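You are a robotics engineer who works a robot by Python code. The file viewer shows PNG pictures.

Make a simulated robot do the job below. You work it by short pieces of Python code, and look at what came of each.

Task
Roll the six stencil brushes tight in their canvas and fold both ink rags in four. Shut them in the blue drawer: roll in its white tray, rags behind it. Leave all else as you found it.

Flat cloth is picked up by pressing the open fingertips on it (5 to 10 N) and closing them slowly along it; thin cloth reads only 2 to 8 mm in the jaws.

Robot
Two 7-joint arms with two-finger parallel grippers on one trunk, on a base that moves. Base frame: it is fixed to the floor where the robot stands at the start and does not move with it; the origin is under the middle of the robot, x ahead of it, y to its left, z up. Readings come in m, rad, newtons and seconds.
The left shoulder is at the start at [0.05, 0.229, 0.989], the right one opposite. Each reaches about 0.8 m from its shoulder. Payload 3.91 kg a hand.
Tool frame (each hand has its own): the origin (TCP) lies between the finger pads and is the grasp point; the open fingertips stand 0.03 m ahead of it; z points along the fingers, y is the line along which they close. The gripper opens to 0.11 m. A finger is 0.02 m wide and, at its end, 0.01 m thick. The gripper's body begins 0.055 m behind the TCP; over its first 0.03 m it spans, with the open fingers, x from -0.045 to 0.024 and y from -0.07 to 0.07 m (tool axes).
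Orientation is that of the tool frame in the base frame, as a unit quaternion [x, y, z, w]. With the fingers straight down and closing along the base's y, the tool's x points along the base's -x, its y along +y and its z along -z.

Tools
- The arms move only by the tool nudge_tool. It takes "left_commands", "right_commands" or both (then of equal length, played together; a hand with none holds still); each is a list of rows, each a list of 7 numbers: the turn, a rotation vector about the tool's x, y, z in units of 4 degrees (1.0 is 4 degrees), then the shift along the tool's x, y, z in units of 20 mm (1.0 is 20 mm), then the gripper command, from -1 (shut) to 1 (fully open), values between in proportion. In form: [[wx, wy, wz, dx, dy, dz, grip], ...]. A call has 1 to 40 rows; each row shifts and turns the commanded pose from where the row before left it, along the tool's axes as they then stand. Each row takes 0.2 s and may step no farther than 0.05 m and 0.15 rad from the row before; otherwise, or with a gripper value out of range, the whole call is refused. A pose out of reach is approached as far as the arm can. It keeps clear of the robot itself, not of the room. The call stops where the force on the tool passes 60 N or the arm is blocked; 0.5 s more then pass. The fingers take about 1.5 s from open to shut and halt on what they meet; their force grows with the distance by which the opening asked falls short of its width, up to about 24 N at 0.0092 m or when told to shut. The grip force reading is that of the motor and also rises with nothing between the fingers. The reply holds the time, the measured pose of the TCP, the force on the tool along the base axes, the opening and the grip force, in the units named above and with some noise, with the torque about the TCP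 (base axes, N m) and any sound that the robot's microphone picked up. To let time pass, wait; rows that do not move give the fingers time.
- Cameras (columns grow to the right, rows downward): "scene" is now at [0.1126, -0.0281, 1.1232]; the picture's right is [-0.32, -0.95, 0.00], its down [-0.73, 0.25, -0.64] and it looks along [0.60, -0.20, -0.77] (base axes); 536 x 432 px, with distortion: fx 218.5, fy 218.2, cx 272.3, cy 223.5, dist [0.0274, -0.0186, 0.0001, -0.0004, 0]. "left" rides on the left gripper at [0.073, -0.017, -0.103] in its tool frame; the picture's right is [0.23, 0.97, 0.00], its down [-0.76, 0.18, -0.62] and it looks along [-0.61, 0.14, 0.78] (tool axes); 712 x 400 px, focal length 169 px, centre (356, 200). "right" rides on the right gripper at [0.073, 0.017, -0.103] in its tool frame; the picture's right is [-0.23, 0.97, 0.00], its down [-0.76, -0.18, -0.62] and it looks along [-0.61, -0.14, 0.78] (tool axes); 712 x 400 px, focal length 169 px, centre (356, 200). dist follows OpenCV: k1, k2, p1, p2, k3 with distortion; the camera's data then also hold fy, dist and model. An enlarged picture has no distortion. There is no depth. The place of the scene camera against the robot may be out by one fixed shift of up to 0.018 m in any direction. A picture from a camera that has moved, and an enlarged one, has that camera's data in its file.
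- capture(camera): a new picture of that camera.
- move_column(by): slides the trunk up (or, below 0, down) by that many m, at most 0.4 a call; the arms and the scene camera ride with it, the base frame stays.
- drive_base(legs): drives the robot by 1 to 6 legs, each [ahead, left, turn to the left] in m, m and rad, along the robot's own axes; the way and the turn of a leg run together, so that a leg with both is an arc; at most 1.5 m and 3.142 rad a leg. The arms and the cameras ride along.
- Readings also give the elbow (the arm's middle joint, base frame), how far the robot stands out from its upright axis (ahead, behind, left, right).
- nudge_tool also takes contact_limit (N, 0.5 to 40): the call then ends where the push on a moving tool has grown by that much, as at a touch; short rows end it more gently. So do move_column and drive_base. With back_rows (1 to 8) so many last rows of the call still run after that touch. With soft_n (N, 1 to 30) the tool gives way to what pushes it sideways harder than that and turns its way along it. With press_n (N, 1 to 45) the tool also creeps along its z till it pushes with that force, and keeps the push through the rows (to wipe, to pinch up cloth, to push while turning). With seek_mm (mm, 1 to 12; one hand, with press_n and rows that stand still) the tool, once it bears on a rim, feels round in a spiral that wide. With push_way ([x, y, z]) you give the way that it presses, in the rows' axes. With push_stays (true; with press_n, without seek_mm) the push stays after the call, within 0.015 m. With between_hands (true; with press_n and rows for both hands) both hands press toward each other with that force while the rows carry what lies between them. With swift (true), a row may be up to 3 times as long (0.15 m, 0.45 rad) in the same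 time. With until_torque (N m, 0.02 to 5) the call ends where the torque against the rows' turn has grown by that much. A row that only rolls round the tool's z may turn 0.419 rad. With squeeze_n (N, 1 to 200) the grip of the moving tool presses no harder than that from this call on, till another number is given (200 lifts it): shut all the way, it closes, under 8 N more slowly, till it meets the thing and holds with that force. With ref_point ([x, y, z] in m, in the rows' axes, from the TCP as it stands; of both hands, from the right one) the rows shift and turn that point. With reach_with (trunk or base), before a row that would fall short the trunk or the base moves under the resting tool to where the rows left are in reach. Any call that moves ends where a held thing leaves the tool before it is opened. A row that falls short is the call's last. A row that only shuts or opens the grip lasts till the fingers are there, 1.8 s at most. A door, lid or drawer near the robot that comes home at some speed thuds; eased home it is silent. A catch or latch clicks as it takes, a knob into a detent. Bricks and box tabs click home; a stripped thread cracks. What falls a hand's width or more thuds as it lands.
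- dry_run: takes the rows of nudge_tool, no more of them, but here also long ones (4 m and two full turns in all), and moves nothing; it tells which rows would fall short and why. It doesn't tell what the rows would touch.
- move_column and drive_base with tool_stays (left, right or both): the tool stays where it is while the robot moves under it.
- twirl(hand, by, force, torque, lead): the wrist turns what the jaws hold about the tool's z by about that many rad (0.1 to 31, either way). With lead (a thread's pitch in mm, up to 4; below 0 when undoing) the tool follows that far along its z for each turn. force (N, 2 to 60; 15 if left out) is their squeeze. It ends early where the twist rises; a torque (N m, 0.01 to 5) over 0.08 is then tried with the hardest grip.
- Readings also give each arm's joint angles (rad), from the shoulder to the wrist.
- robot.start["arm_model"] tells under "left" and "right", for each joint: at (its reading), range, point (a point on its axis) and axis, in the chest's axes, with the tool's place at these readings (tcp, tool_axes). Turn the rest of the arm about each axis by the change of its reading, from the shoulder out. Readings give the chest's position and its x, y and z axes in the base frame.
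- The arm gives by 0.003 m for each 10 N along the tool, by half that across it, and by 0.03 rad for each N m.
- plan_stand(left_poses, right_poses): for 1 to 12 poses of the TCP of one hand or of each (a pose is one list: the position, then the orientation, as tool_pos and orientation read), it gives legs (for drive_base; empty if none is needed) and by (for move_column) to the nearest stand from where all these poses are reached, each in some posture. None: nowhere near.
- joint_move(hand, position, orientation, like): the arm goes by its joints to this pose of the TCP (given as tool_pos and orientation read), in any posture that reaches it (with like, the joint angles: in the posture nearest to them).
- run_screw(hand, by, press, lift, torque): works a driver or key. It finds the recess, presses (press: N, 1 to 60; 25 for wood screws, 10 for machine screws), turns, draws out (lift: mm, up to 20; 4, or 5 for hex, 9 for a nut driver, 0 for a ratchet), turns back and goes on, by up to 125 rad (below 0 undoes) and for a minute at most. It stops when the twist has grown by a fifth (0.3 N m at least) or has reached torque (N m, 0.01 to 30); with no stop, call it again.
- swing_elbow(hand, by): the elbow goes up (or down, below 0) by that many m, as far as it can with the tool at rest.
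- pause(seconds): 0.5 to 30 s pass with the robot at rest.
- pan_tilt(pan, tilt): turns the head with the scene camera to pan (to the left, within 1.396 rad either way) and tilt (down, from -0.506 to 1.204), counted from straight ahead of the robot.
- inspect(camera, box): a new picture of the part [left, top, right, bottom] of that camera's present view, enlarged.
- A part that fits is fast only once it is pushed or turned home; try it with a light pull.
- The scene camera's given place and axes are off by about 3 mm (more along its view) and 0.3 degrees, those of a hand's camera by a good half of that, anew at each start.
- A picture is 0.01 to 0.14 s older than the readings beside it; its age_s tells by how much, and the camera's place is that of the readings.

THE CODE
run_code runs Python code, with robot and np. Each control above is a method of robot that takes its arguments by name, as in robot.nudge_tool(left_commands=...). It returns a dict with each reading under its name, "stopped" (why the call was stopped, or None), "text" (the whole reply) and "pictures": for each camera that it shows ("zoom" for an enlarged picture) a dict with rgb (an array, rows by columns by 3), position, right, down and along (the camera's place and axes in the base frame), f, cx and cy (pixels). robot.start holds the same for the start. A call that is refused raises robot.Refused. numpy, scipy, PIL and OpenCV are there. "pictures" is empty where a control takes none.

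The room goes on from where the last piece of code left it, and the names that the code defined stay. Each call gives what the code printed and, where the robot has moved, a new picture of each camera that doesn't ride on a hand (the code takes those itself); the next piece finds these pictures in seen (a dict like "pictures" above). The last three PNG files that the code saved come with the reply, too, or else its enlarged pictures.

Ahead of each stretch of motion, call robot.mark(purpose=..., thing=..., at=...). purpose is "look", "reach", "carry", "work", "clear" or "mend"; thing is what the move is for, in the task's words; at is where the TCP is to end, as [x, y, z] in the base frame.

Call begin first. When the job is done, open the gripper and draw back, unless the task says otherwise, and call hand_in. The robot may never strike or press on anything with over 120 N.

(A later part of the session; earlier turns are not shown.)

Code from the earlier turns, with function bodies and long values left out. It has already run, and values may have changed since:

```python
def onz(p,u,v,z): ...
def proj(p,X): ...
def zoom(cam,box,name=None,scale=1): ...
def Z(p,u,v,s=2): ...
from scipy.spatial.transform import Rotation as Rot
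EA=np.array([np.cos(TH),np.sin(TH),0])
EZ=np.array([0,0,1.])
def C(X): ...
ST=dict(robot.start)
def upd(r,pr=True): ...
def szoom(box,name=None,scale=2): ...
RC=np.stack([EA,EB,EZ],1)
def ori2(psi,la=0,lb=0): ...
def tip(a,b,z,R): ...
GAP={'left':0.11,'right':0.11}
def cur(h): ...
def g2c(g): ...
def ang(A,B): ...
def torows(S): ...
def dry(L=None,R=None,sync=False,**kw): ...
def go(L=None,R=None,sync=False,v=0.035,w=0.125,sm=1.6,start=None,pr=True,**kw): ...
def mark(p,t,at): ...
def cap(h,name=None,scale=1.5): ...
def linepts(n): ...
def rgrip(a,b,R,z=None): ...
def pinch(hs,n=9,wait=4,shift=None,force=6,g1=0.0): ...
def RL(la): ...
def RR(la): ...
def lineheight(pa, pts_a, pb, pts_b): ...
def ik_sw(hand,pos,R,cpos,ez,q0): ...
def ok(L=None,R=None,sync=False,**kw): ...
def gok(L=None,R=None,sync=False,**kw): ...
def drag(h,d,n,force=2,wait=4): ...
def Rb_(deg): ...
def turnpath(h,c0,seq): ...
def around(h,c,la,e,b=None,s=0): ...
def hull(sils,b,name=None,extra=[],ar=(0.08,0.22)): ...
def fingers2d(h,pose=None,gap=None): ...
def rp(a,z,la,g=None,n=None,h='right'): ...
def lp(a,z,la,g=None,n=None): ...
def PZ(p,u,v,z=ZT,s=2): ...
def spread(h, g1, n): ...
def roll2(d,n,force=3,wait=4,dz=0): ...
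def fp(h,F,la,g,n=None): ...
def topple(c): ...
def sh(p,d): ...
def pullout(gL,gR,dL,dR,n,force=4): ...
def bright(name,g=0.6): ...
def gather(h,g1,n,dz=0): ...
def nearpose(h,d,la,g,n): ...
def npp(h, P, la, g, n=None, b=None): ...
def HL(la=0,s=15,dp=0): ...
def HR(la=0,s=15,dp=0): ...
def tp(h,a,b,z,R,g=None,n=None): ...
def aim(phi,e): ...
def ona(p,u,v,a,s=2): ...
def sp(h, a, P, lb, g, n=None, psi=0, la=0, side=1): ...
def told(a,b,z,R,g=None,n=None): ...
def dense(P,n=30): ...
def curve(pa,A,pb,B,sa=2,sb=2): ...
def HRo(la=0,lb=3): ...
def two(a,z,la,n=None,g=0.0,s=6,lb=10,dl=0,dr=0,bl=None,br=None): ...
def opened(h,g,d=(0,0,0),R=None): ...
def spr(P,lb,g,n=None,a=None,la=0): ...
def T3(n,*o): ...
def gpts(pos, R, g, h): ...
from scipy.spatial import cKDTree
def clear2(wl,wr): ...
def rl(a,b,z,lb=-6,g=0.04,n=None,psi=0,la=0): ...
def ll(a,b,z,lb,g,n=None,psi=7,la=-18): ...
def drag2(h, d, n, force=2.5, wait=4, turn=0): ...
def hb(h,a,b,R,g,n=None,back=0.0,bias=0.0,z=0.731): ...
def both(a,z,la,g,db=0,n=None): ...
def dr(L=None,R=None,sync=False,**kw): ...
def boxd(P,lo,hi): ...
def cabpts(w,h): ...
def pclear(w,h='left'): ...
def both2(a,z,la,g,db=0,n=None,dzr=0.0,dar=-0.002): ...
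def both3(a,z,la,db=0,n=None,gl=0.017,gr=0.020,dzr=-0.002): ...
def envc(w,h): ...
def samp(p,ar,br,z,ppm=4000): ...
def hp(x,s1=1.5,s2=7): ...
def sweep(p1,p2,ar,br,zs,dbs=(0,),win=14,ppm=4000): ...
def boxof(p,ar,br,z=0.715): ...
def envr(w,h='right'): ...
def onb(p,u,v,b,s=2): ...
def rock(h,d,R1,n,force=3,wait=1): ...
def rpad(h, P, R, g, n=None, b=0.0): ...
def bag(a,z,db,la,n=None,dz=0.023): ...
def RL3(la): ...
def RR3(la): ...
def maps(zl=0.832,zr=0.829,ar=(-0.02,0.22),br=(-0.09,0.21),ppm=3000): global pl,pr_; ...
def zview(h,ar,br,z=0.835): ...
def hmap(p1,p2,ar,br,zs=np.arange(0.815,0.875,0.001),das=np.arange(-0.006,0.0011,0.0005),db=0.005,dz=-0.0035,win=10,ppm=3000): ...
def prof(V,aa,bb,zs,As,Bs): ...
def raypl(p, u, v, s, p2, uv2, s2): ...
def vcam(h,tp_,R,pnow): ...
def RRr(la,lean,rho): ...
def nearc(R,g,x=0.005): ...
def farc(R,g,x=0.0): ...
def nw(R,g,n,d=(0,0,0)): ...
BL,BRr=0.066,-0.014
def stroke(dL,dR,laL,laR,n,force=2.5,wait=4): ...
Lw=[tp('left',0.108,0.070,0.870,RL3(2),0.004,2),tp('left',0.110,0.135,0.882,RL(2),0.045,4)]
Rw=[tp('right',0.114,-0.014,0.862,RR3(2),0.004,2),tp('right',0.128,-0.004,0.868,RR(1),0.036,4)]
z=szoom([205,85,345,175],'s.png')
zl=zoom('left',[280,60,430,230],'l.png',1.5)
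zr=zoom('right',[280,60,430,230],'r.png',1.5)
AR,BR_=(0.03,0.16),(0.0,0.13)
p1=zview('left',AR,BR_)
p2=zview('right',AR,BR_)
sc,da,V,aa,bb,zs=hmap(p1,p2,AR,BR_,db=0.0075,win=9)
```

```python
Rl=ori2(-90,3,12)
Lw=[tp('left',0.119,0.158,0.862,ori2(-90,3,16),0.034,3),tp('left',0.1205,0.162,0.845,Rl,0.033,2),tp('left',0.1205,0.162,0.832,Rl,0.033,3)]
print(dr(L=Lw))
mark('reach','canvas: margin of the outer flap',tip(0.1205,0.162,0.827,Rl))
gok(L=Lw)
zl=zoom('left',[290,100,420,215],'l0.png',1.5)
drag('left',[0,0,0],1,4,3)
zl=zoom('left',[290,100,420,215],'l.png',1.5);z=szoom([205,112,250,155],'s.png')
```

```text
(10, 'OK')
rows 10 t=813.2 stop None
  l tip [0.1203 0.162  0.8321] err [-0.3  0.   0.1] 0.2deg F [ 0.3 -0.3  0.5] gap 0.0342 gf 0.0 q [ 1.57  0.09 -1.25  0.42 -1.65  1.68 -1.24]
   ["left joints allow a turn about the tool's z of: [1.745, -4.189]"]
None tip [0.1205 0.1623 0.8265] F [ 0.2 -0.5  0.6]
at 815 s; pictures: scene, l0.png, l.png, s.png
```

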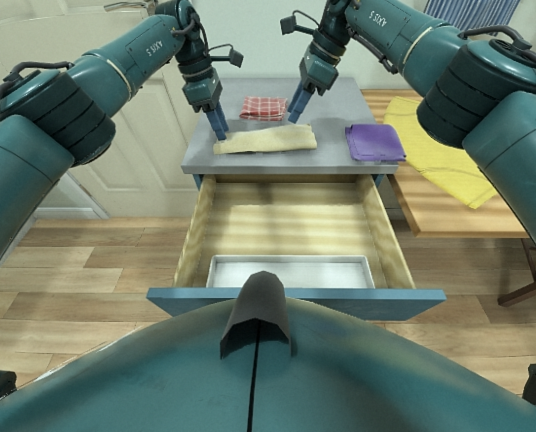

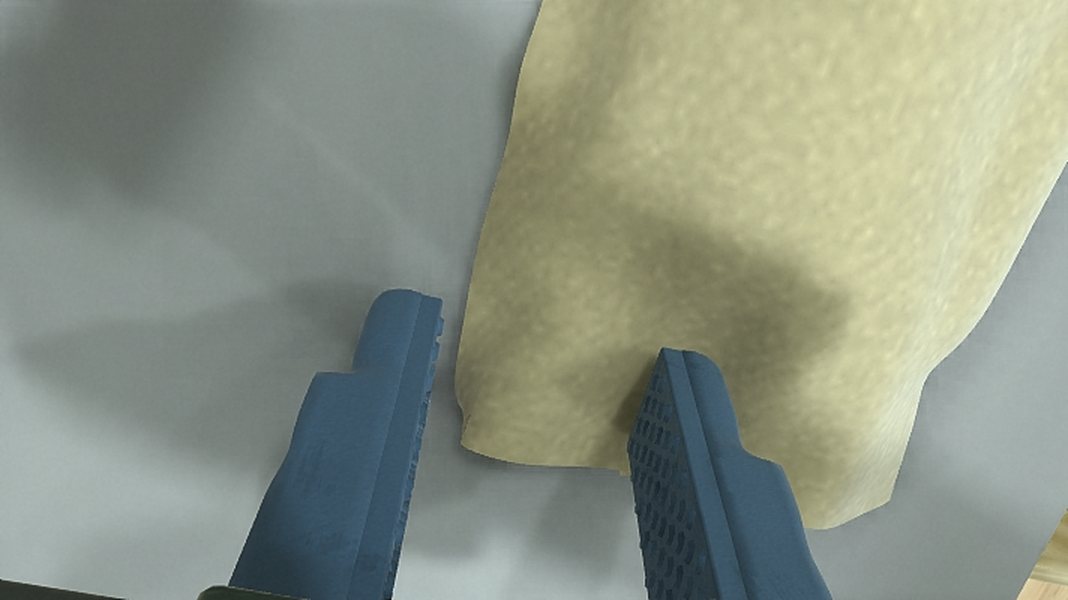

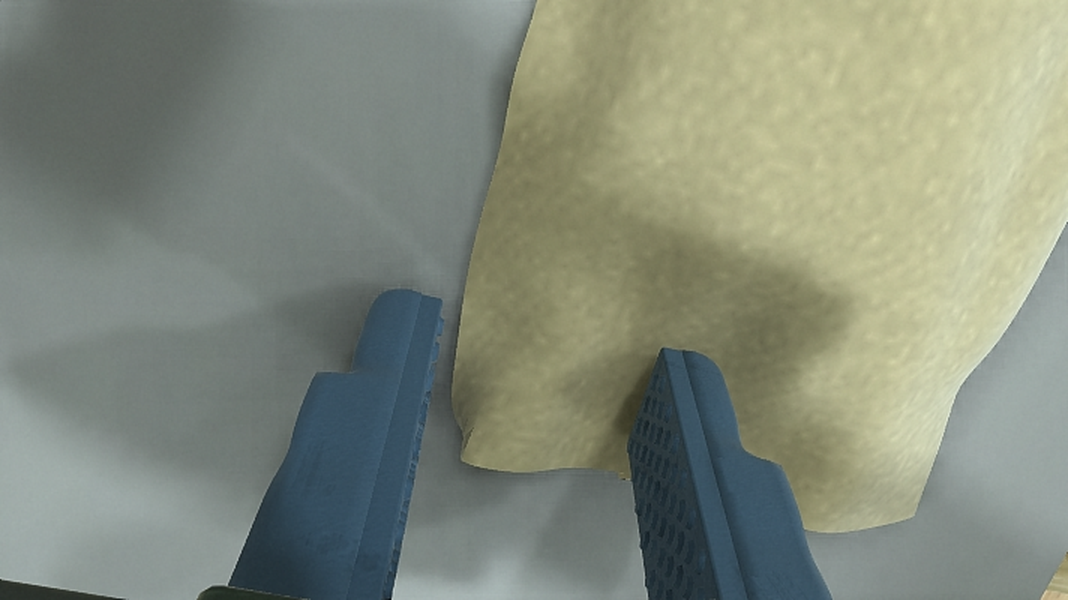

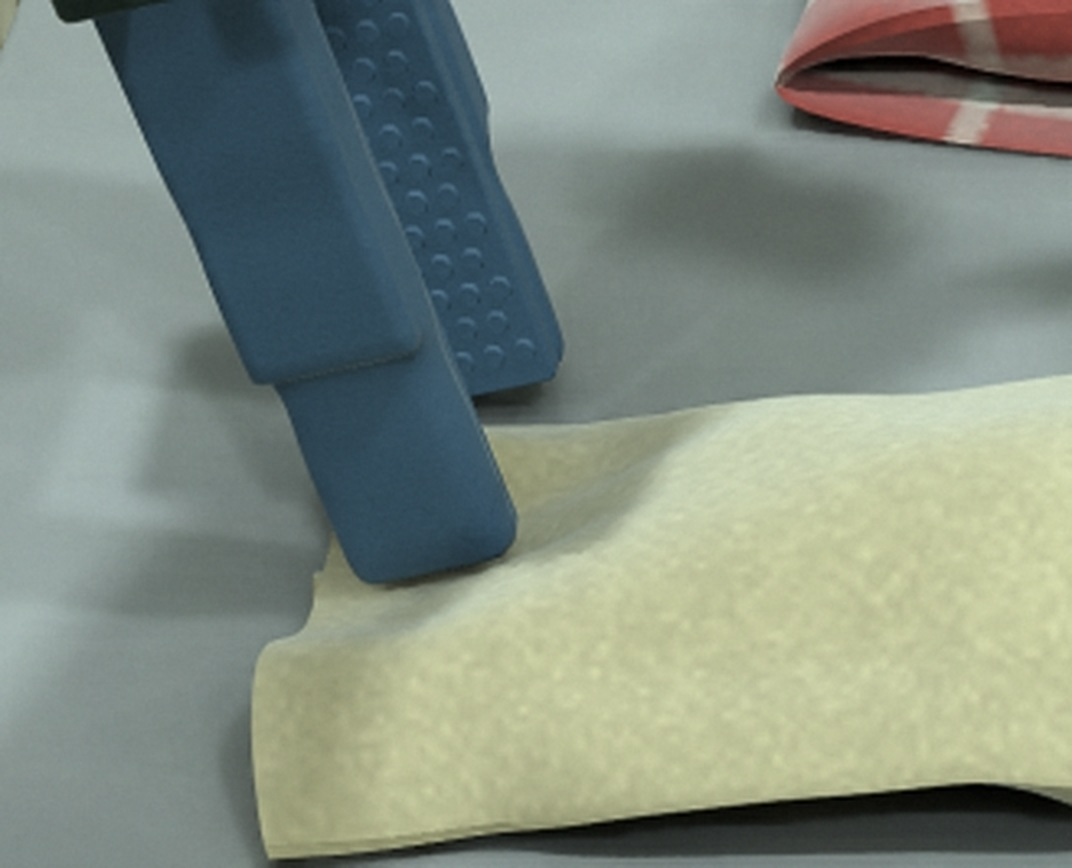

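```python
zl=zoom('left',[325,160,375,200],'l.png',1.5);bright('l.png',0.8)
z=szoom([211,128,227,145],'s.png');bright('s.png',0.7)
```

```text
at 815 s; pictures: l.png, s.png
```

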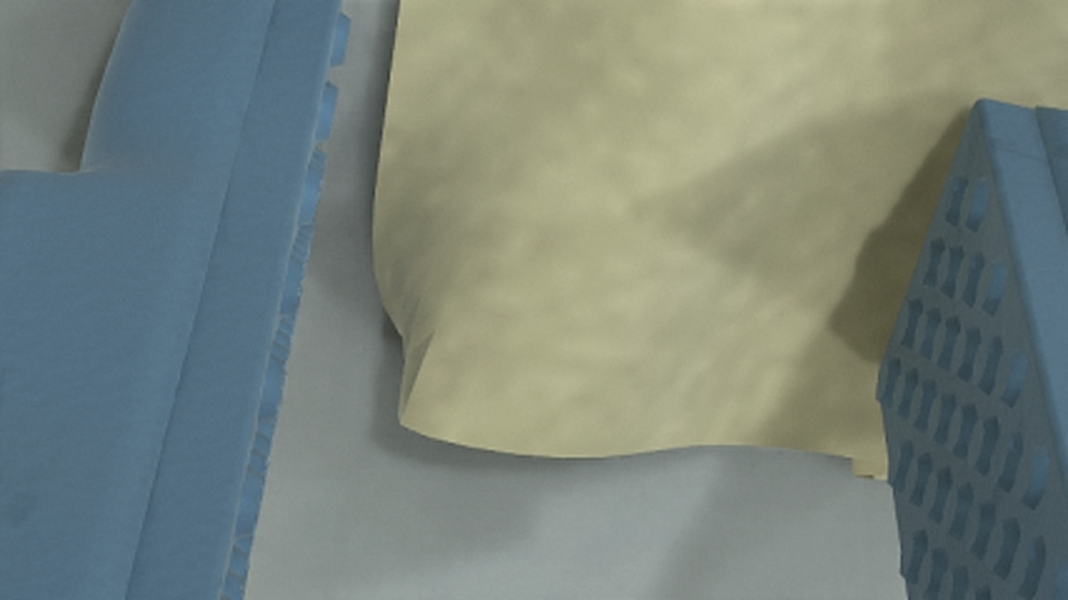

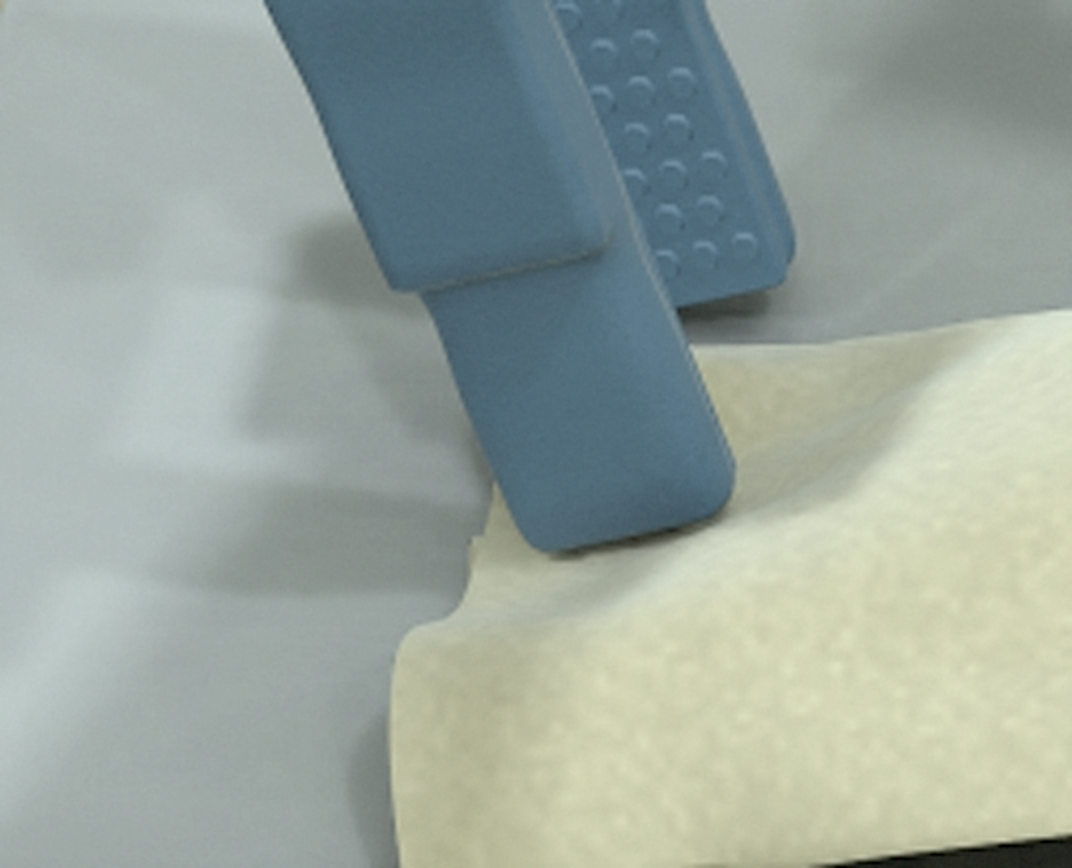

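```python
mark('work','canvas: pinch the margin of the outer flap',tip(0.106,0.162,0.826,Rl))
pinch(['left'],9,2,shift={'left':[-0.0145,0,0]},force=5)
zl=zoom('left',[290,100,420,215],'l.png',1.5);z=szoom([205,112,250,155],'s.png')
```

```text
t=817.3 None []
  l tip [0.1064 0.1609 0.8266] F [ 1.5 -0.5  4.8] gap 0.0027 gf 14.8
at 817 s; pictures: scene, l.png, s.png
```

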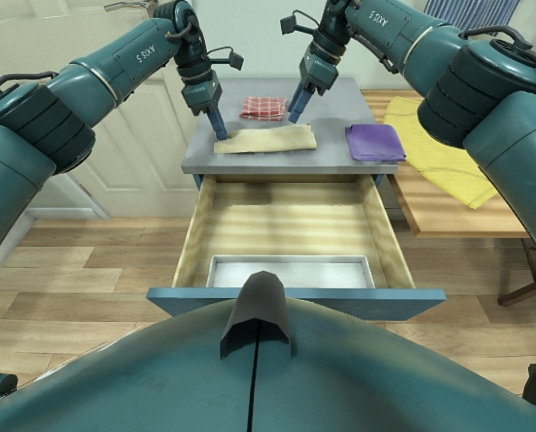

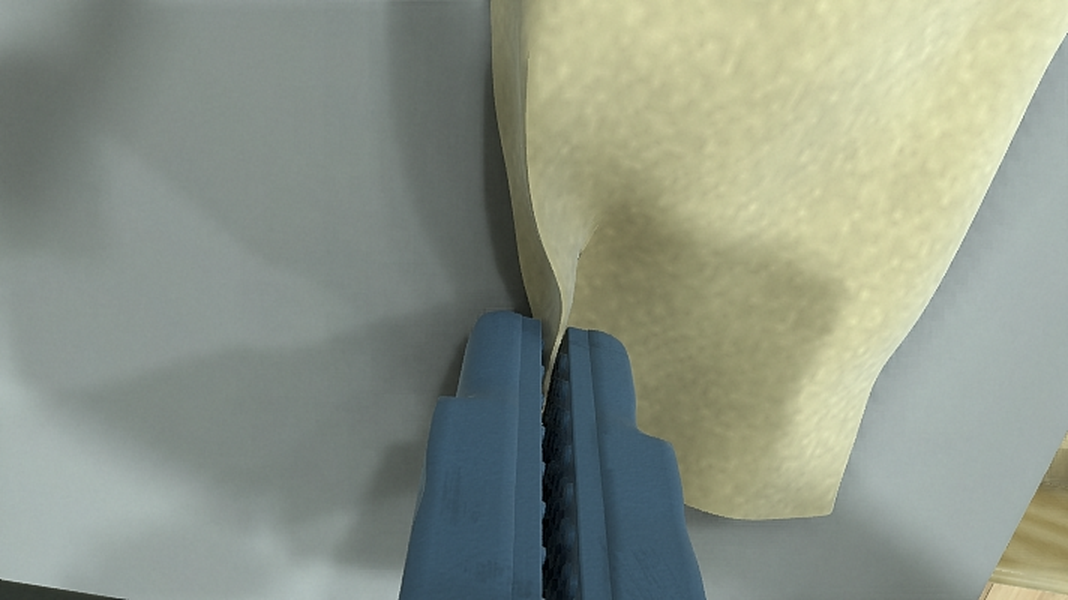

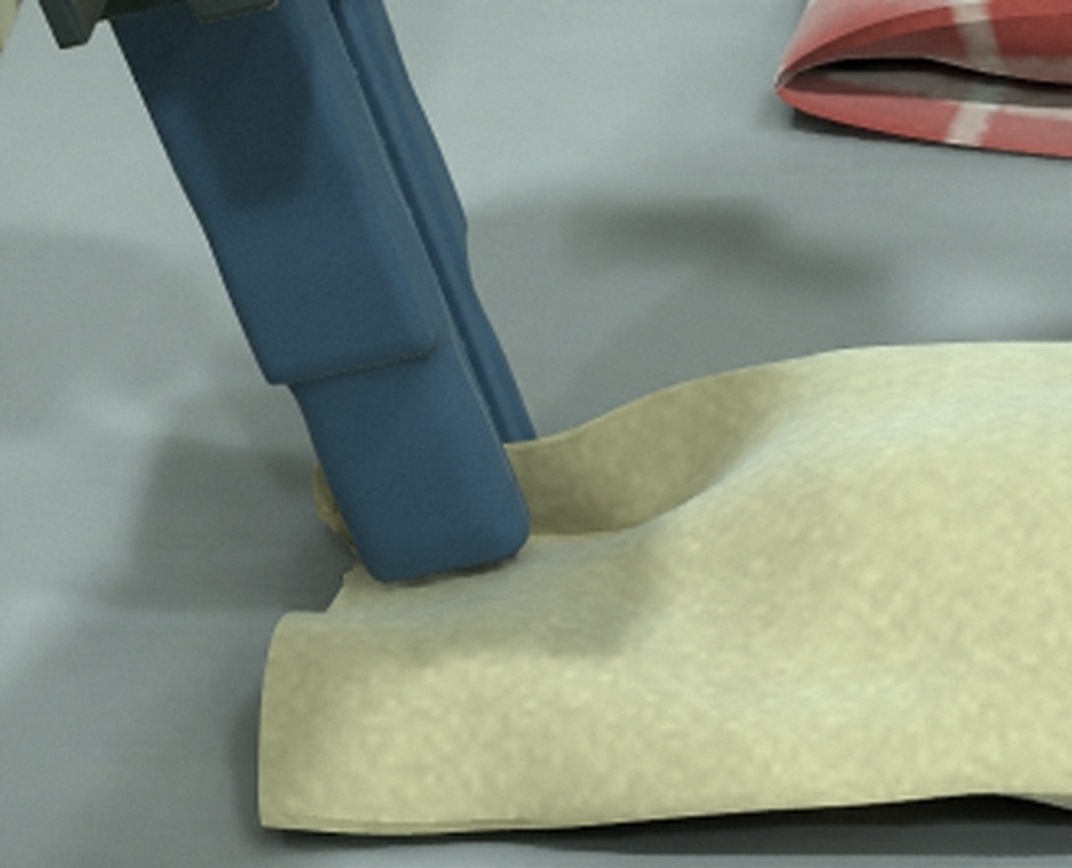

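```python
mark('work','canvas: lift the outer flap',tip(0.088,0.155,0.893,RL(-2)))
Lw=[tp('left',0.104,0.161,0.85,ori2(-90,2,15),0.0,2),tp('left',0.088,0.155,0.893,RL(-2),0.0,4)]
Rw=[tp('right',0.124,-0.004,0.885,RR(0),0.036,2),tp('right',0.118,0.0,0.905,RR(0),0.036,4)]
gok(L=Lw,R=Rw,sync=True)
z=szoom([205,85,345,175],'s.png');zl=zoom('left',[280,0,430,200],'l.png',1.5);zr=zoom('right',[280,0,430,230],'r.png',1.5)
```

```text
rows 8 t=819.4 stop None
  l tip [0.0876 0.1554 0.8905] err [-0.3  0.4 -2.5] 0.2deg F [ 0.1 -0.5  0. ] gap 0.0027 gf 14.3 q [ 1.5   0.4  -1.11  0.98 -1.52  1.64 -0.99]
  r tip [0.1148 0.     0.9012] err [-0.2  0.1 -0.3] 0.2deg F [-1.1 -0.3  0.3] gap 0.0344 gf 0.1 q [ 1.67  0.1  -1.39  0.55 -1.29  1.56 -1.09]
   ["left joints allow a turn about the tool's z of: [1.92, -4.014]", "right joints allow a turn about the tool's z of: [4.014, -1.92]"]
at 821 s; pictures: scene, s.png, l.png, r.png
```

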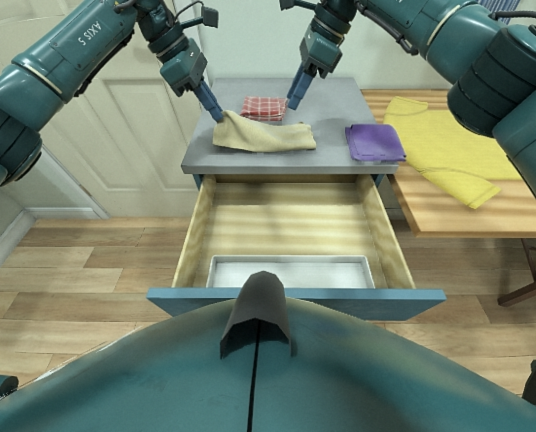

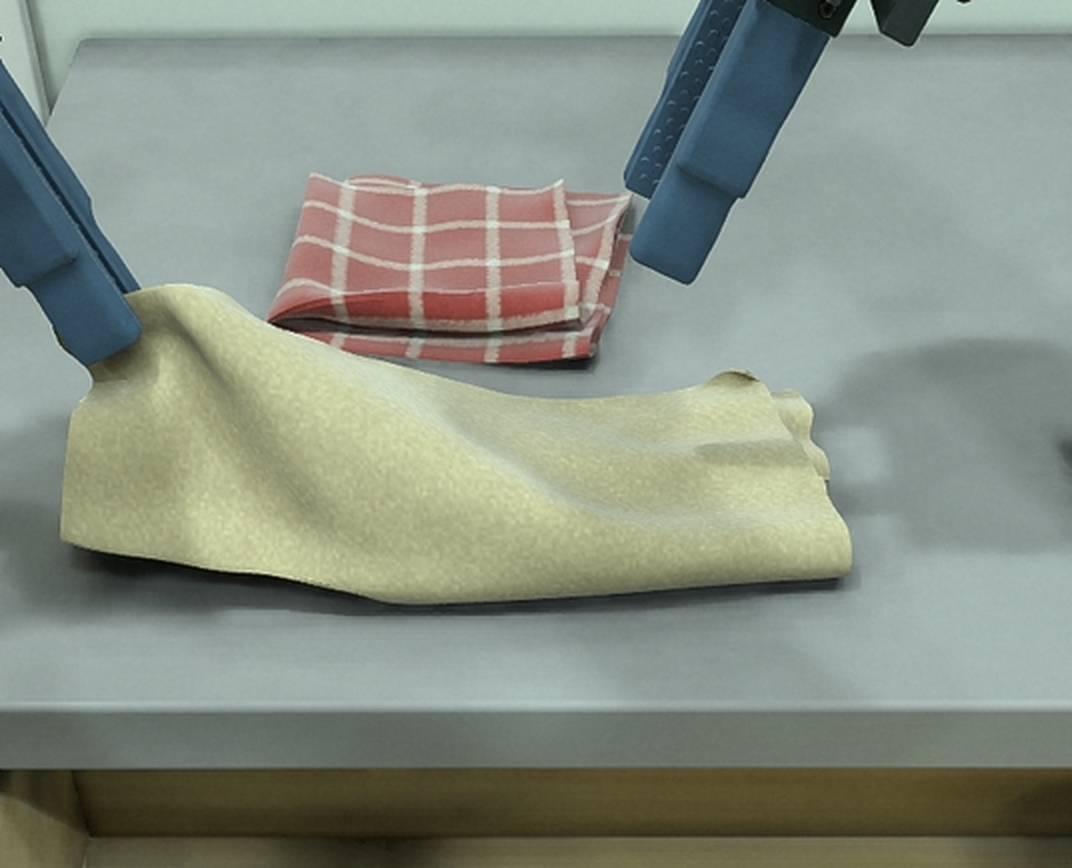

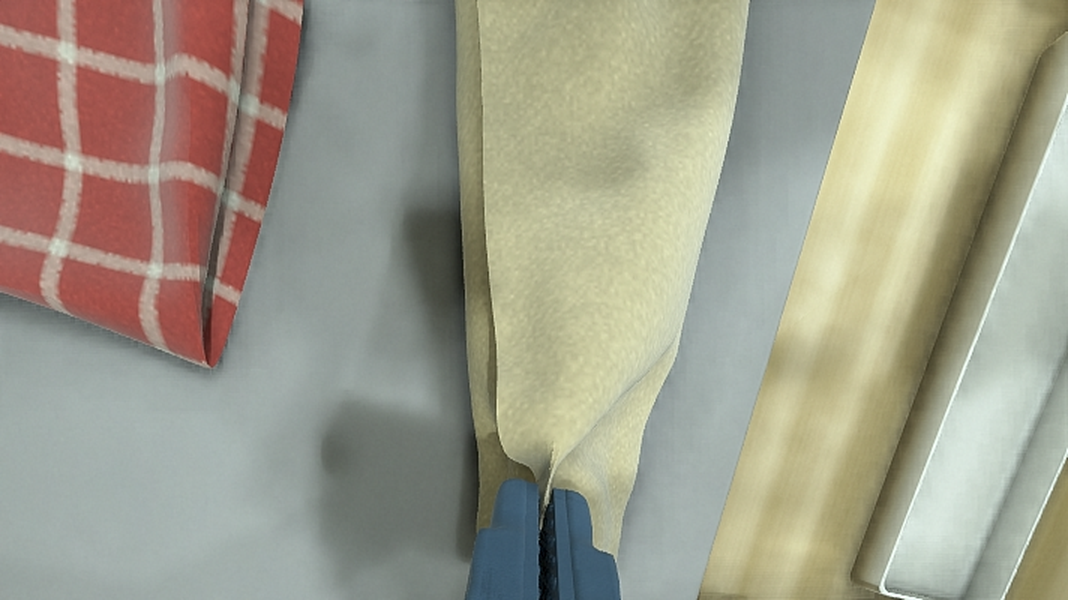

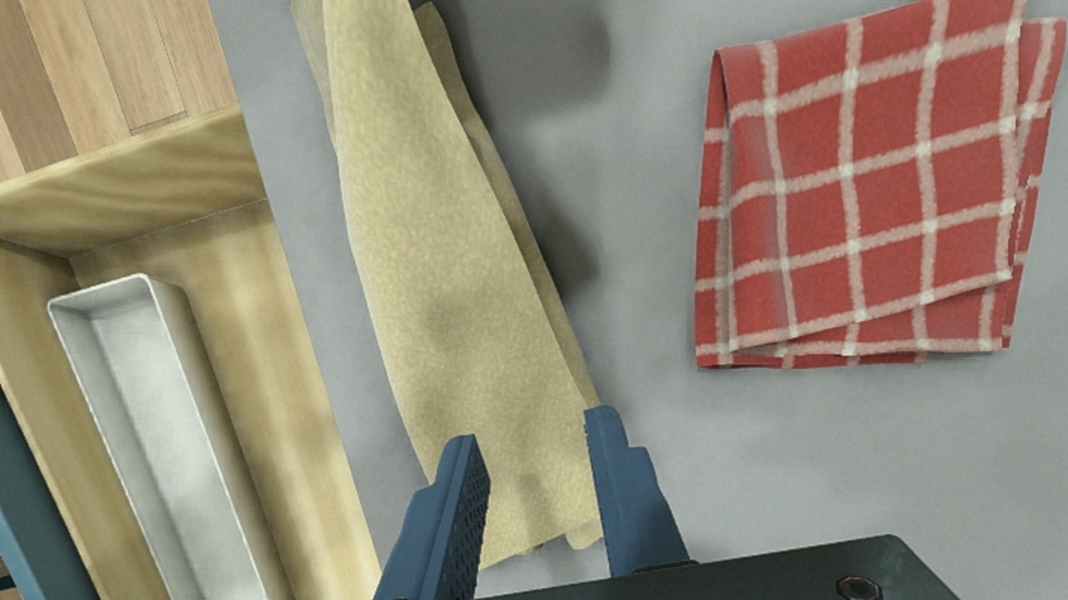

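```python
mark('work','canvas: open the outer flap',tip(0.03,0.145,0.897,RL(-12)))
Lw=[tp('left',0.060,0.151,0.902,RL(-7),0.0,3),tp('left',0.028,0.145,0.897,RL(-13),0.0,3)]
Rw=[tp('right',0.108,0.004,0.905,RR(0),0.04,6)]
gok(L=Lw,R=Rw,sync=True)
z=szoom([205,85,345,175],'s.png');zl=zoom('left',[240,0,430,200],'l.png',1.5);zr=zoom('right',[260,0,430,230],'r.png',1.5)
```

```text
Traceback (most recent call last):
  File "code50", line 2, in ok
    rows,S=mkrows(L,R,sync,**{k:x for k,x in kw.items() if k in('v','w','sm','start')})
           ~~~~~~^^^^^^^^^^^^^^^^^^^^^^^^^^^^^^^^^^^^^^^^^^^^^^^^^^^^^^^^^^^^^^^^^^^^^^
  File "code13", line 39, in mkrows
    S=paths(w,**kw) if sync else {h:paths({h:x},**kw)[h] for h,x in w.items()}
      ~~~~~^^^^^^^^
  File "code13", line 19, in paths
    T.append(T[-1]+max(max(np.linalg.norm(L[i][0]-L[i-1][0])/v,ang(L[i][1],L[i-1][1])/w,L[i][3] or 0,0.05) for L in P.values()))
                   ~~~^^^^^^^^^^^^^^^^^^^^^^^^^^^^^^^^^^^^^^^^^^^^^^^^^^^^^^^^^^^^^^^^^^^^^^^^^^^^^^^^^^^^^^^^^^^^^^^^^^^^^^^^^
  File "code13", line 19, in <genexpr>
    T.append(T[-1]+max(max(np.linalg.norm(L[i][0]-L[i-1][0])/v,ang(L[i][1],L[i-1][1])/w,L[i][3] or 0,0.05) for L in P.values()))
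                                          ~^^^
IndexError: list index out of range
at 821 s; pictures: none, as the robot has not moved
```

```python
gok(L=Lw,R=Rw)
z=szoom([205,85,345,175],'s.png');zl=zoom('left',[240,0,430,200],'l.png',1.5);zr=zoom('right',[260,0,430,230],'r.png',1.5)
```

```text
rows 8 t=825.9 stop None
  l tip [0.0291 0.1451 0.8971] err [1.3 0.1 0.1] 0.5deg F [ 0.4 -0.6  0.2] gap 0.0027 gf 14.9 q [ 1.41  0.63 -1.08  1.56 -1.59  1.49 -0.73]
  r tip [0.1059 0.0045 0.9014] err [ 0.9  0.5 -0.1] 0.1deg F [-1.1 -0.2  0.4] gap 0.0403 gf 0.0 q [ 1.67  0.15 -1.39  0.66 -1.29  1.54 -1.02]
   ["left joints allow a turn about the tool's z of: [2.269, -3.665]", "right joints allow a turn about the tool's z of: [4.014, -1.92]"]
at 826 s; pictures: scene, s.png, l.png, r.png
```

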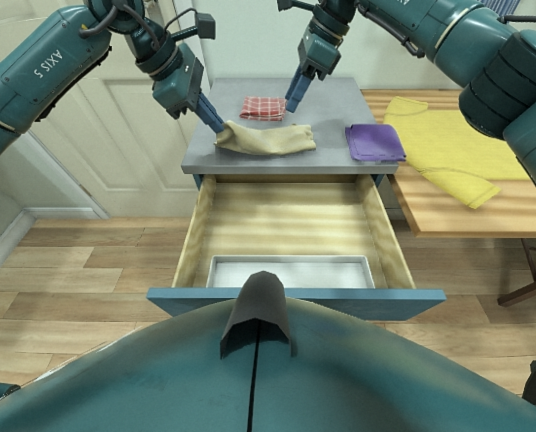

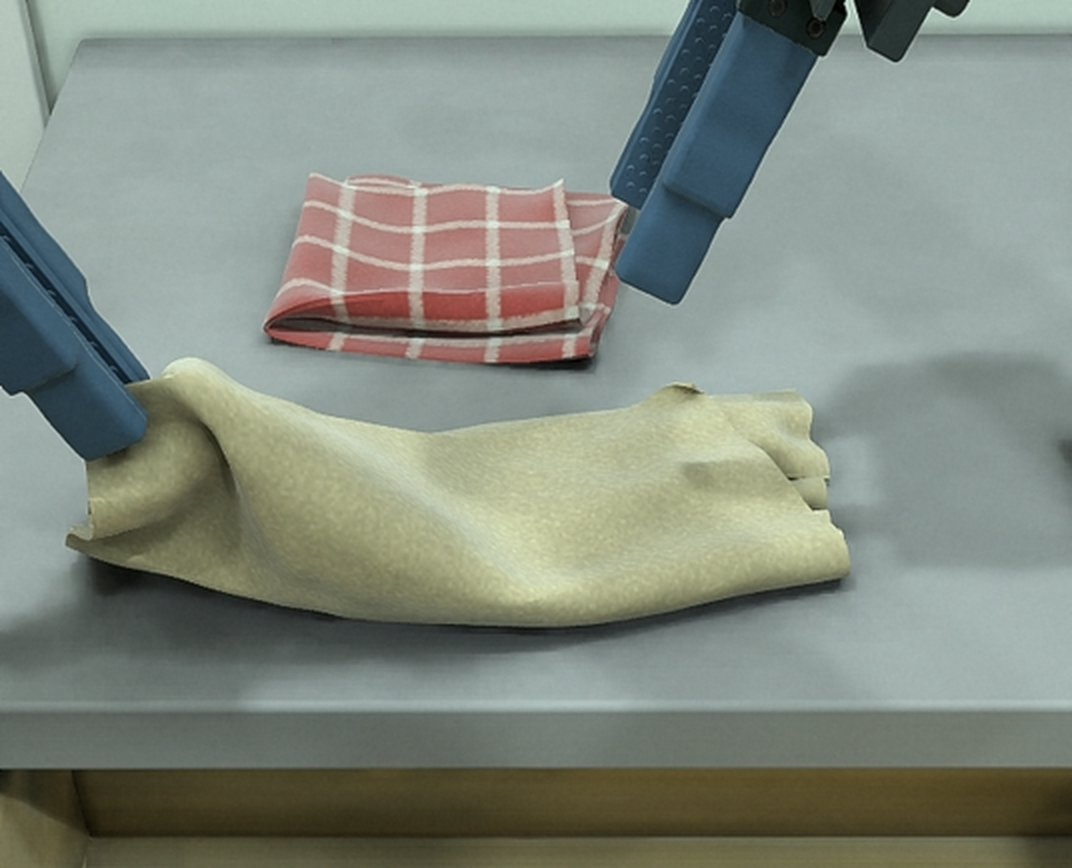

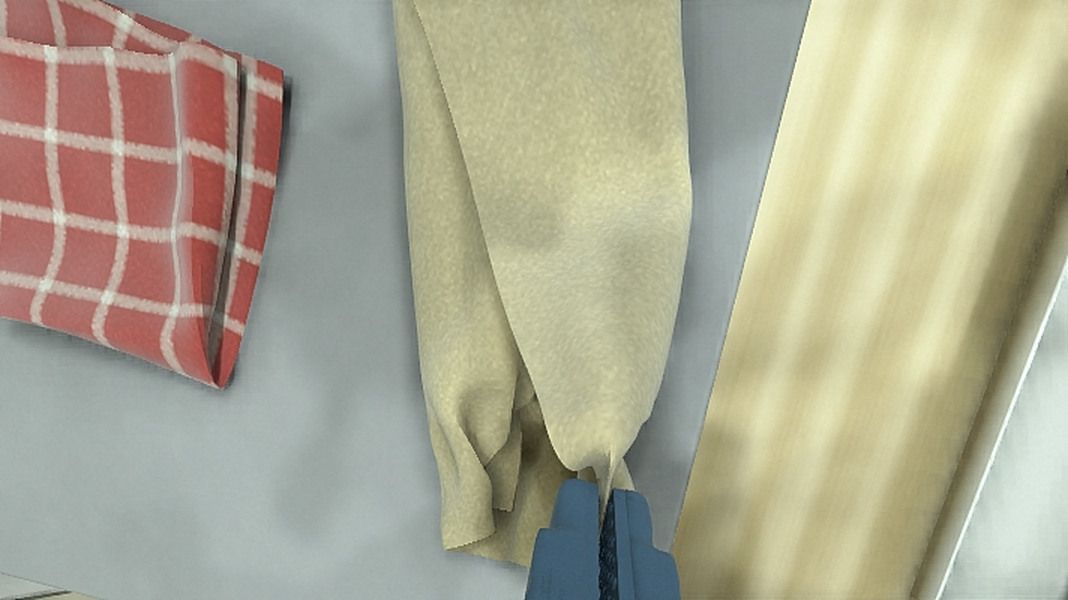

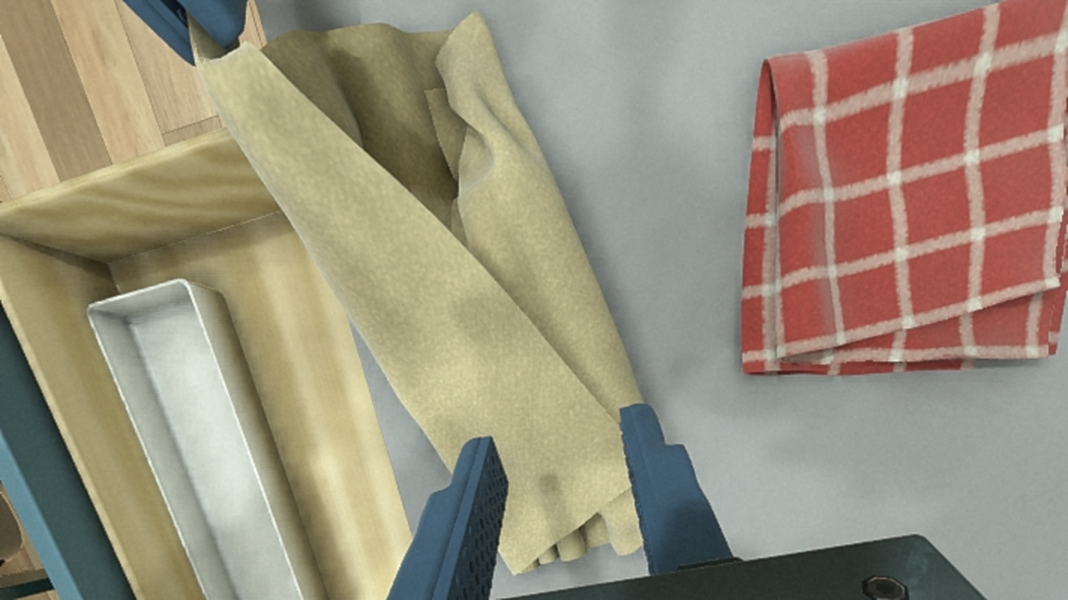

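```python
def online(p1,pts,s1,p2,poly,s2,off=(0,0,0),zs=np.arange(0.82,0.93,0.0005)):
    poly=np.array(poly,float)/s2;D=np.vstack([np.linspace(poly[i],poly[i+1],200) for i in range(len(poly)-1)])
    for u,v in pts:
        X=np.array([onz(*Z(p1,u,v,s1),zz) for zz in zs]);uv=proj(p2,X+RC@np.array(off,float))
        d=cKDTree(D).query(uv)[0];k=d.argmin();print('  ',(u,v),C(X[k]).round(4),round(d[k],1))
hemL=[(548,440),(525,370),(500,300),(470,180),(440,70),(415,5)];hemR=[(250,45),(400,185),(466,248),(520,310),(560,360),(615,420)]
print('right vs left');online(zr,hemR,1.5,zl,hemL,1.5,(0.001,-0.0075,0.0035))
hemS=[(190,360),(290,403),(430,433),(530,420),(630,408),(680,385)]
print('right vs scene');online(zr,hemR,1.5,z,hemS,2,(0.002,-0.006,0.0035))
print(C(zr['position']),C(zl['position']))
```

```text
right vs left
   (250, 45) [0.0433 0.1342 0.9085] 0.1
   (400, 185) [0.0658 0.1063 0.8785] 0.1
   (466, 248) [0.0799 0.0879 0.861 ] 0.1
   (520, 310) [0.0942 0.0637 0.8495] 0.2
   (560, 360) [0.1065 0.0404 0.846 ] 0.1
   (615, 420) [0.1258 0.0094 0.8305] 0.1
right vs scene
   (250, 45) [0.0405 0.1383 0.9035] 16.3
   (400, 185) [0.0642 0.1089 0.8735] 0.3
   (466, 248) [0.0797 0.0883 0.86  ] 0.5
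   (520, 310) [0.094 0.064 0.848] 0.2
   (560, 360) [0.1064 0.0407 0.844 ] 0.0
   (615, 420) [0.1257 0.0095 0.837 ] 0.1
[0.1229 0.0144 1.053 ] [0.0122 0.1361 1.0481]
at 826 s; pictures: none, as the robot has not moved
```

```python
Rs=ori2(90,5,-22)
Rw=[told(0.108,0.055,0.890,Rs,0.008,3),told(0.106,0.092,0.868,Rs,0.0,3),told(0.100,0.094,0.853,Rs,0.0,2),told(0.065,0.088,0.853,Rs,0.0,4),told(0.040,0.070,0.843,ori2(90,6,-20),0.0,3)]
Lw=[tp('left',0.026,0.146,0.896,RL(-15),0.0,3),tp('left',0.020,0.148,0.894,ori2(-90,-20,30),0.0,3),tp('left',0.018,0.148,0.893,ori2(-90,-22,32),0.0,2),tp('left',0.003,0.150,0.884,ori2(-90,-26,32),0.0,4),tp('left',-0.016,0.152,0.865,ori2(-90,-30,32),0.0,3)]
print([clear2(a,b) for a,b in zip(Lw,Rw)],dr(Lw,Rw,True))
assert min(min(clear2(a,b)[:2]) for a,b in zip(Lw,Rw))>0.015
mark('work','canvas: sweep the outer flap open',Rw[-1][0])
gok(L=Lw,R=Rw,sync=True)
z=szoom([205,85,345,185],'s.png');zl=zoom('left',[220,0,430,200],'l.png',1.5);zr=zoom('right',[260,0,450,230],'r.png',1.5)
```

```text
[(0.08, 0.08, 0.089), (0.06, 0.06, 0.076), (0.057, 0.057, 0.077), (0.054, 0.054, 0.067), (0.069, 0.069, 0.077)] (17, 'right hand would fall short: row 4, 5 (row 4: the arm is stretched; short by 0.012 m and 0.017 rad; another posture of the arm reaches the last pose; with reach_with the robot looks for a place from which the rows are in reach)')
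DRY: right hand would fall short: row 4, 5 (row 4: the arm is stretched; short by 0.012 m and 0.017 rad; another posture of the arm reaches the last pose; with reach_with the robot looks for a place from which the rows are in reach)
Traceback (most recent call last):
  File "code348", line 7, in <module>
    gok(L=Lw,R=Rw,sync=True)
    ~~~^^^^^^^^^^^^^^^^^^^^^
  File "code50", line 7, in gok
    if not ok(L,R,sync,**kw): raise RuntimeError('out of reach')
                              ^^^^^^^^^^^^^^^^^^^^^^^^^^^^^^^^^^
RuntimeError: out of reach
at 826 s; pictures: scene
```

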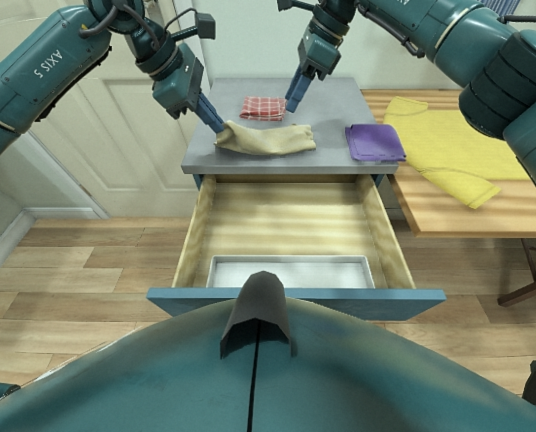

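```python
Rs=ori2(90,0,-26)
Rw=[told(0.106,0.055,0.890,Rs,0.008,3),told(0.104,0.092,0.868,Rs,0.0,3),told(0.099,0.094,0.853,Rs,0.0,2),told(0.065,0.088,0.853,ori2(90,5,-24),0.0,4),told(0.040,0.070,0.843,ori2(90,8,-20),0.0,3)]
mark('work','canvas: sweep the outer flap open',Rw[-1][0])
gok(L=Lw,R=Rw,sync=True)
z=szoom([205,85,345,185],'s.png');zl=zoom('left',[220,0,430,200],'l.png',1.5);zr=zoom('right',[260,0,450,230],'r.png',1.5)
```

```text
rows 17 t=829.8 stop None
  l tip [-0.016   0.1512  0.8648] err [-0.2 -0.9 -0.2] 0.5deg F [ 0.  -0.8 -0.1] gap 0.0027 gf 14.5 q [ 1.17  0.91 -1.03  2.02 -1.81  1.13 -0.7 ]
  r tip [0.0399 0.07   0.8436] err [-0.3 -0.2  0.6] 0.6deg F [-1.  -0.4  0.5] gap 0.0000 gf 10.1 q [ 1.58  0.11 -1.44  0.9  -1.3   1.51 -0.75]
   ["left joints allow a turn about the tool's z of: [2.269, -4.189]", "right joints allow a turn about the tool's z of: [3.84, -2.269]"]
at 830 s; pictures: scene, s.png, l.png, r.png
```

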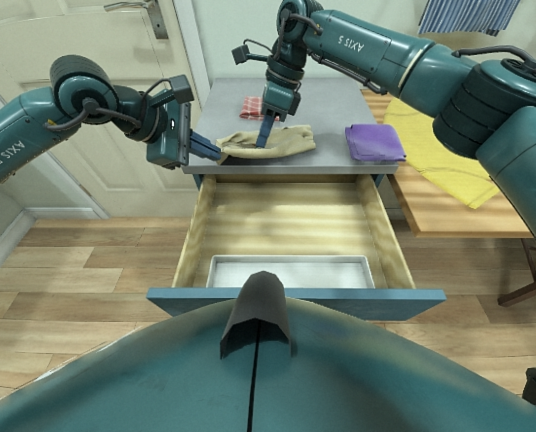

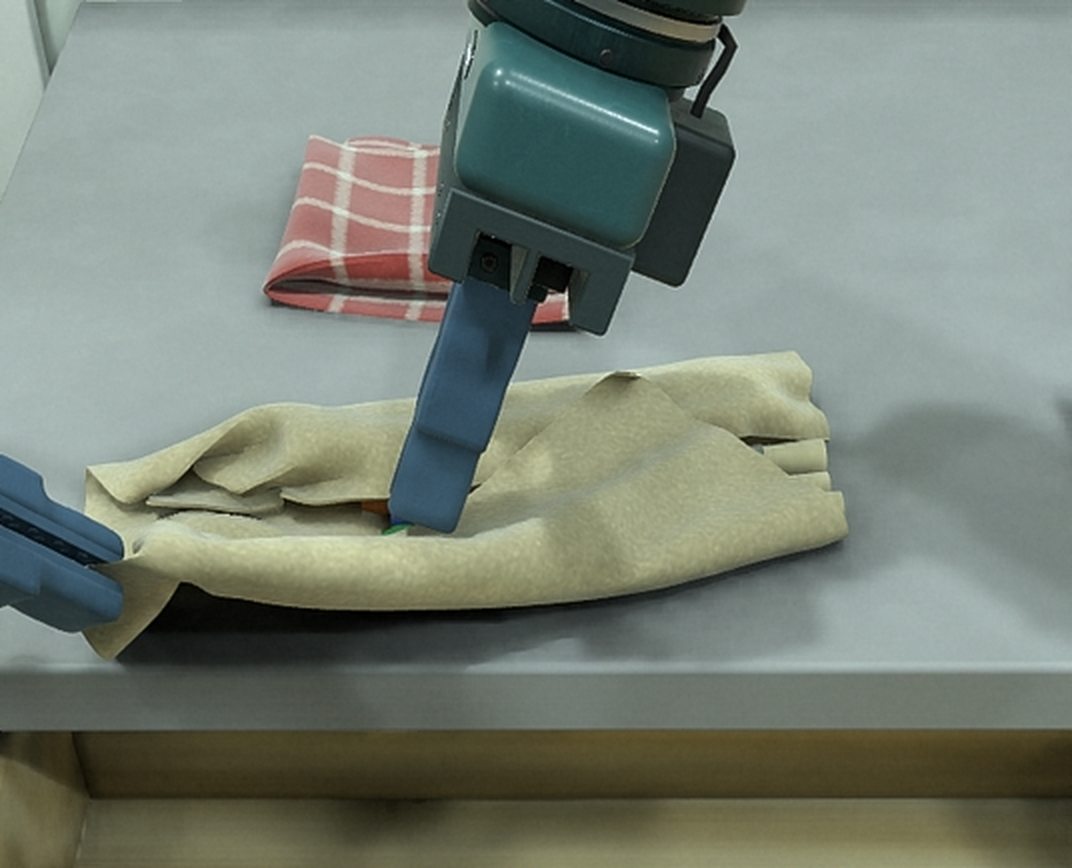

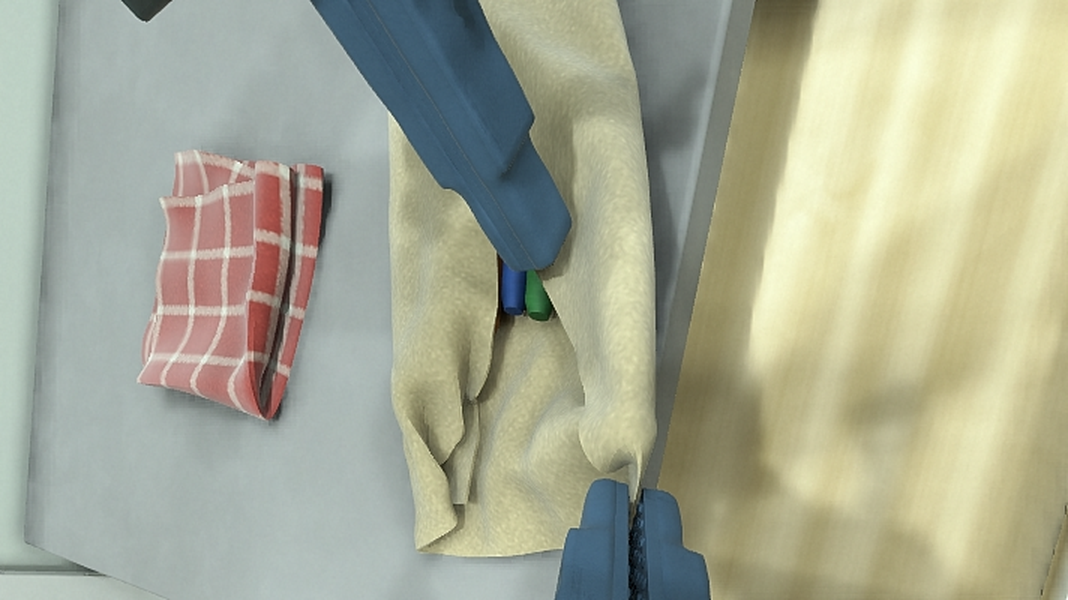

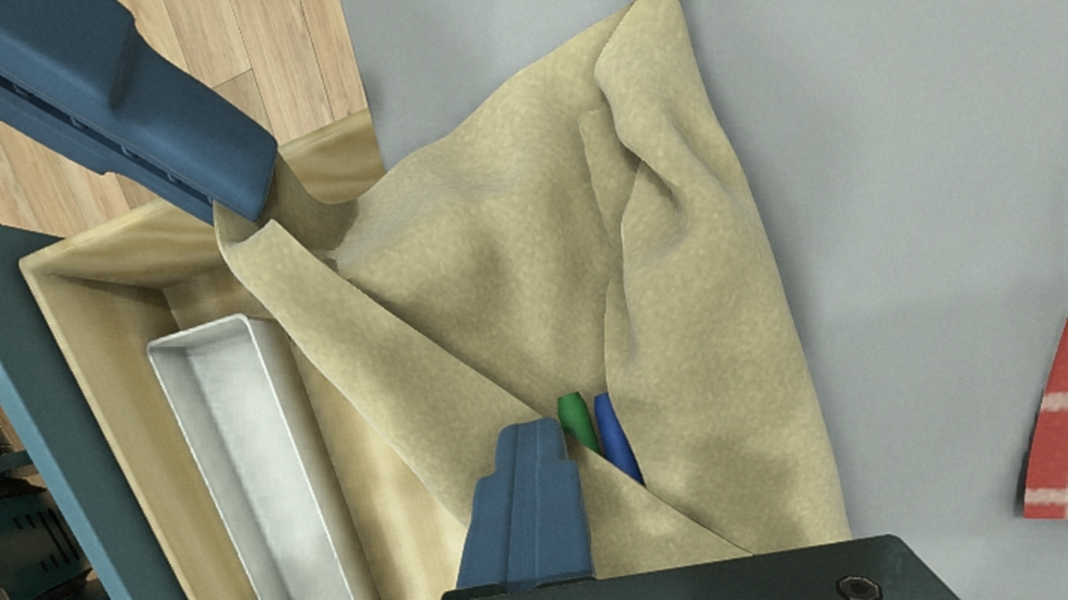

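```python
for n,(u,v,zz) in {'green tip':(570,393,0.828),'blue tip':(601,394,0.828),'hem a':(440,347,0.845),'hem b':(560,425,0.835),'hem c':(750,552,0.84),'inner corner':(582,114,0.825)}.items(): print(n,PZ(zr,u,v,zz,1.5).round(4))
Rs=ori2(90,8,-20)
Rw=[told(0.041,0.085,0.850,Rs,0.0,2),told(0.041,0.112,0.845,Rs,0.0,2),told(0.039,0.113,0.829,Rs,0.0,3),told(0.030,0.085,0.828,Rs,0.0,4),told(0.015,0.050,0.828,ori2(90,10,-14),0.0,4)]
wl=(cur('left')[0],cur('left')[1],0.0)
print([clear2(wl,b) for b in Rw],dr(R=Rw))
mark('work','canvas: sweep the outer flap open',Rw[-1][0])
gok(R=Rw,sm=1)
z=szoom([205,85,345,185],'s.png');zl=zoom('left',[220,0,430,200],'l.png',1.5);zr=zoom('right',[260,0,450,230],'r.png',1.5)
```

```text
green tip [0.0522 0.086  0.828 ]
blue tip [0.0629 0.0835 0.828 ]
hem a [0.0156 0.1098 0.845 ]
hem b [0.0477 0.0764 0.835 ]
hem c [0.1046 0.0223 0.84  ]
inner corner [0.0709 0.164  0.825 ]
[(0.064, 0.064, 0.062), (0.05, 0.05, 0.045), (0.045, 0.045, 0.048), (0.052, 0.052, 0.065), (0.064, 0.064, 0.092)] (17, 'OK')
rows 16 t=833.4 stop None
  r tip [0.0152 0.0491 0.8276] err [ 0.2 -0.8 -0.4] 0.2deg F [-1.  -0.3  0.6] gap 0.0000 gf 9.6 q [ 1.58  0.15 -1.49  1.   -1.32  1.58 -0.68]
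   ["right joints allow a turn about the tool's z of: [3.84, -2.269]"]
at 833 s; pictures: scene, s.png, l.png, r.png
```

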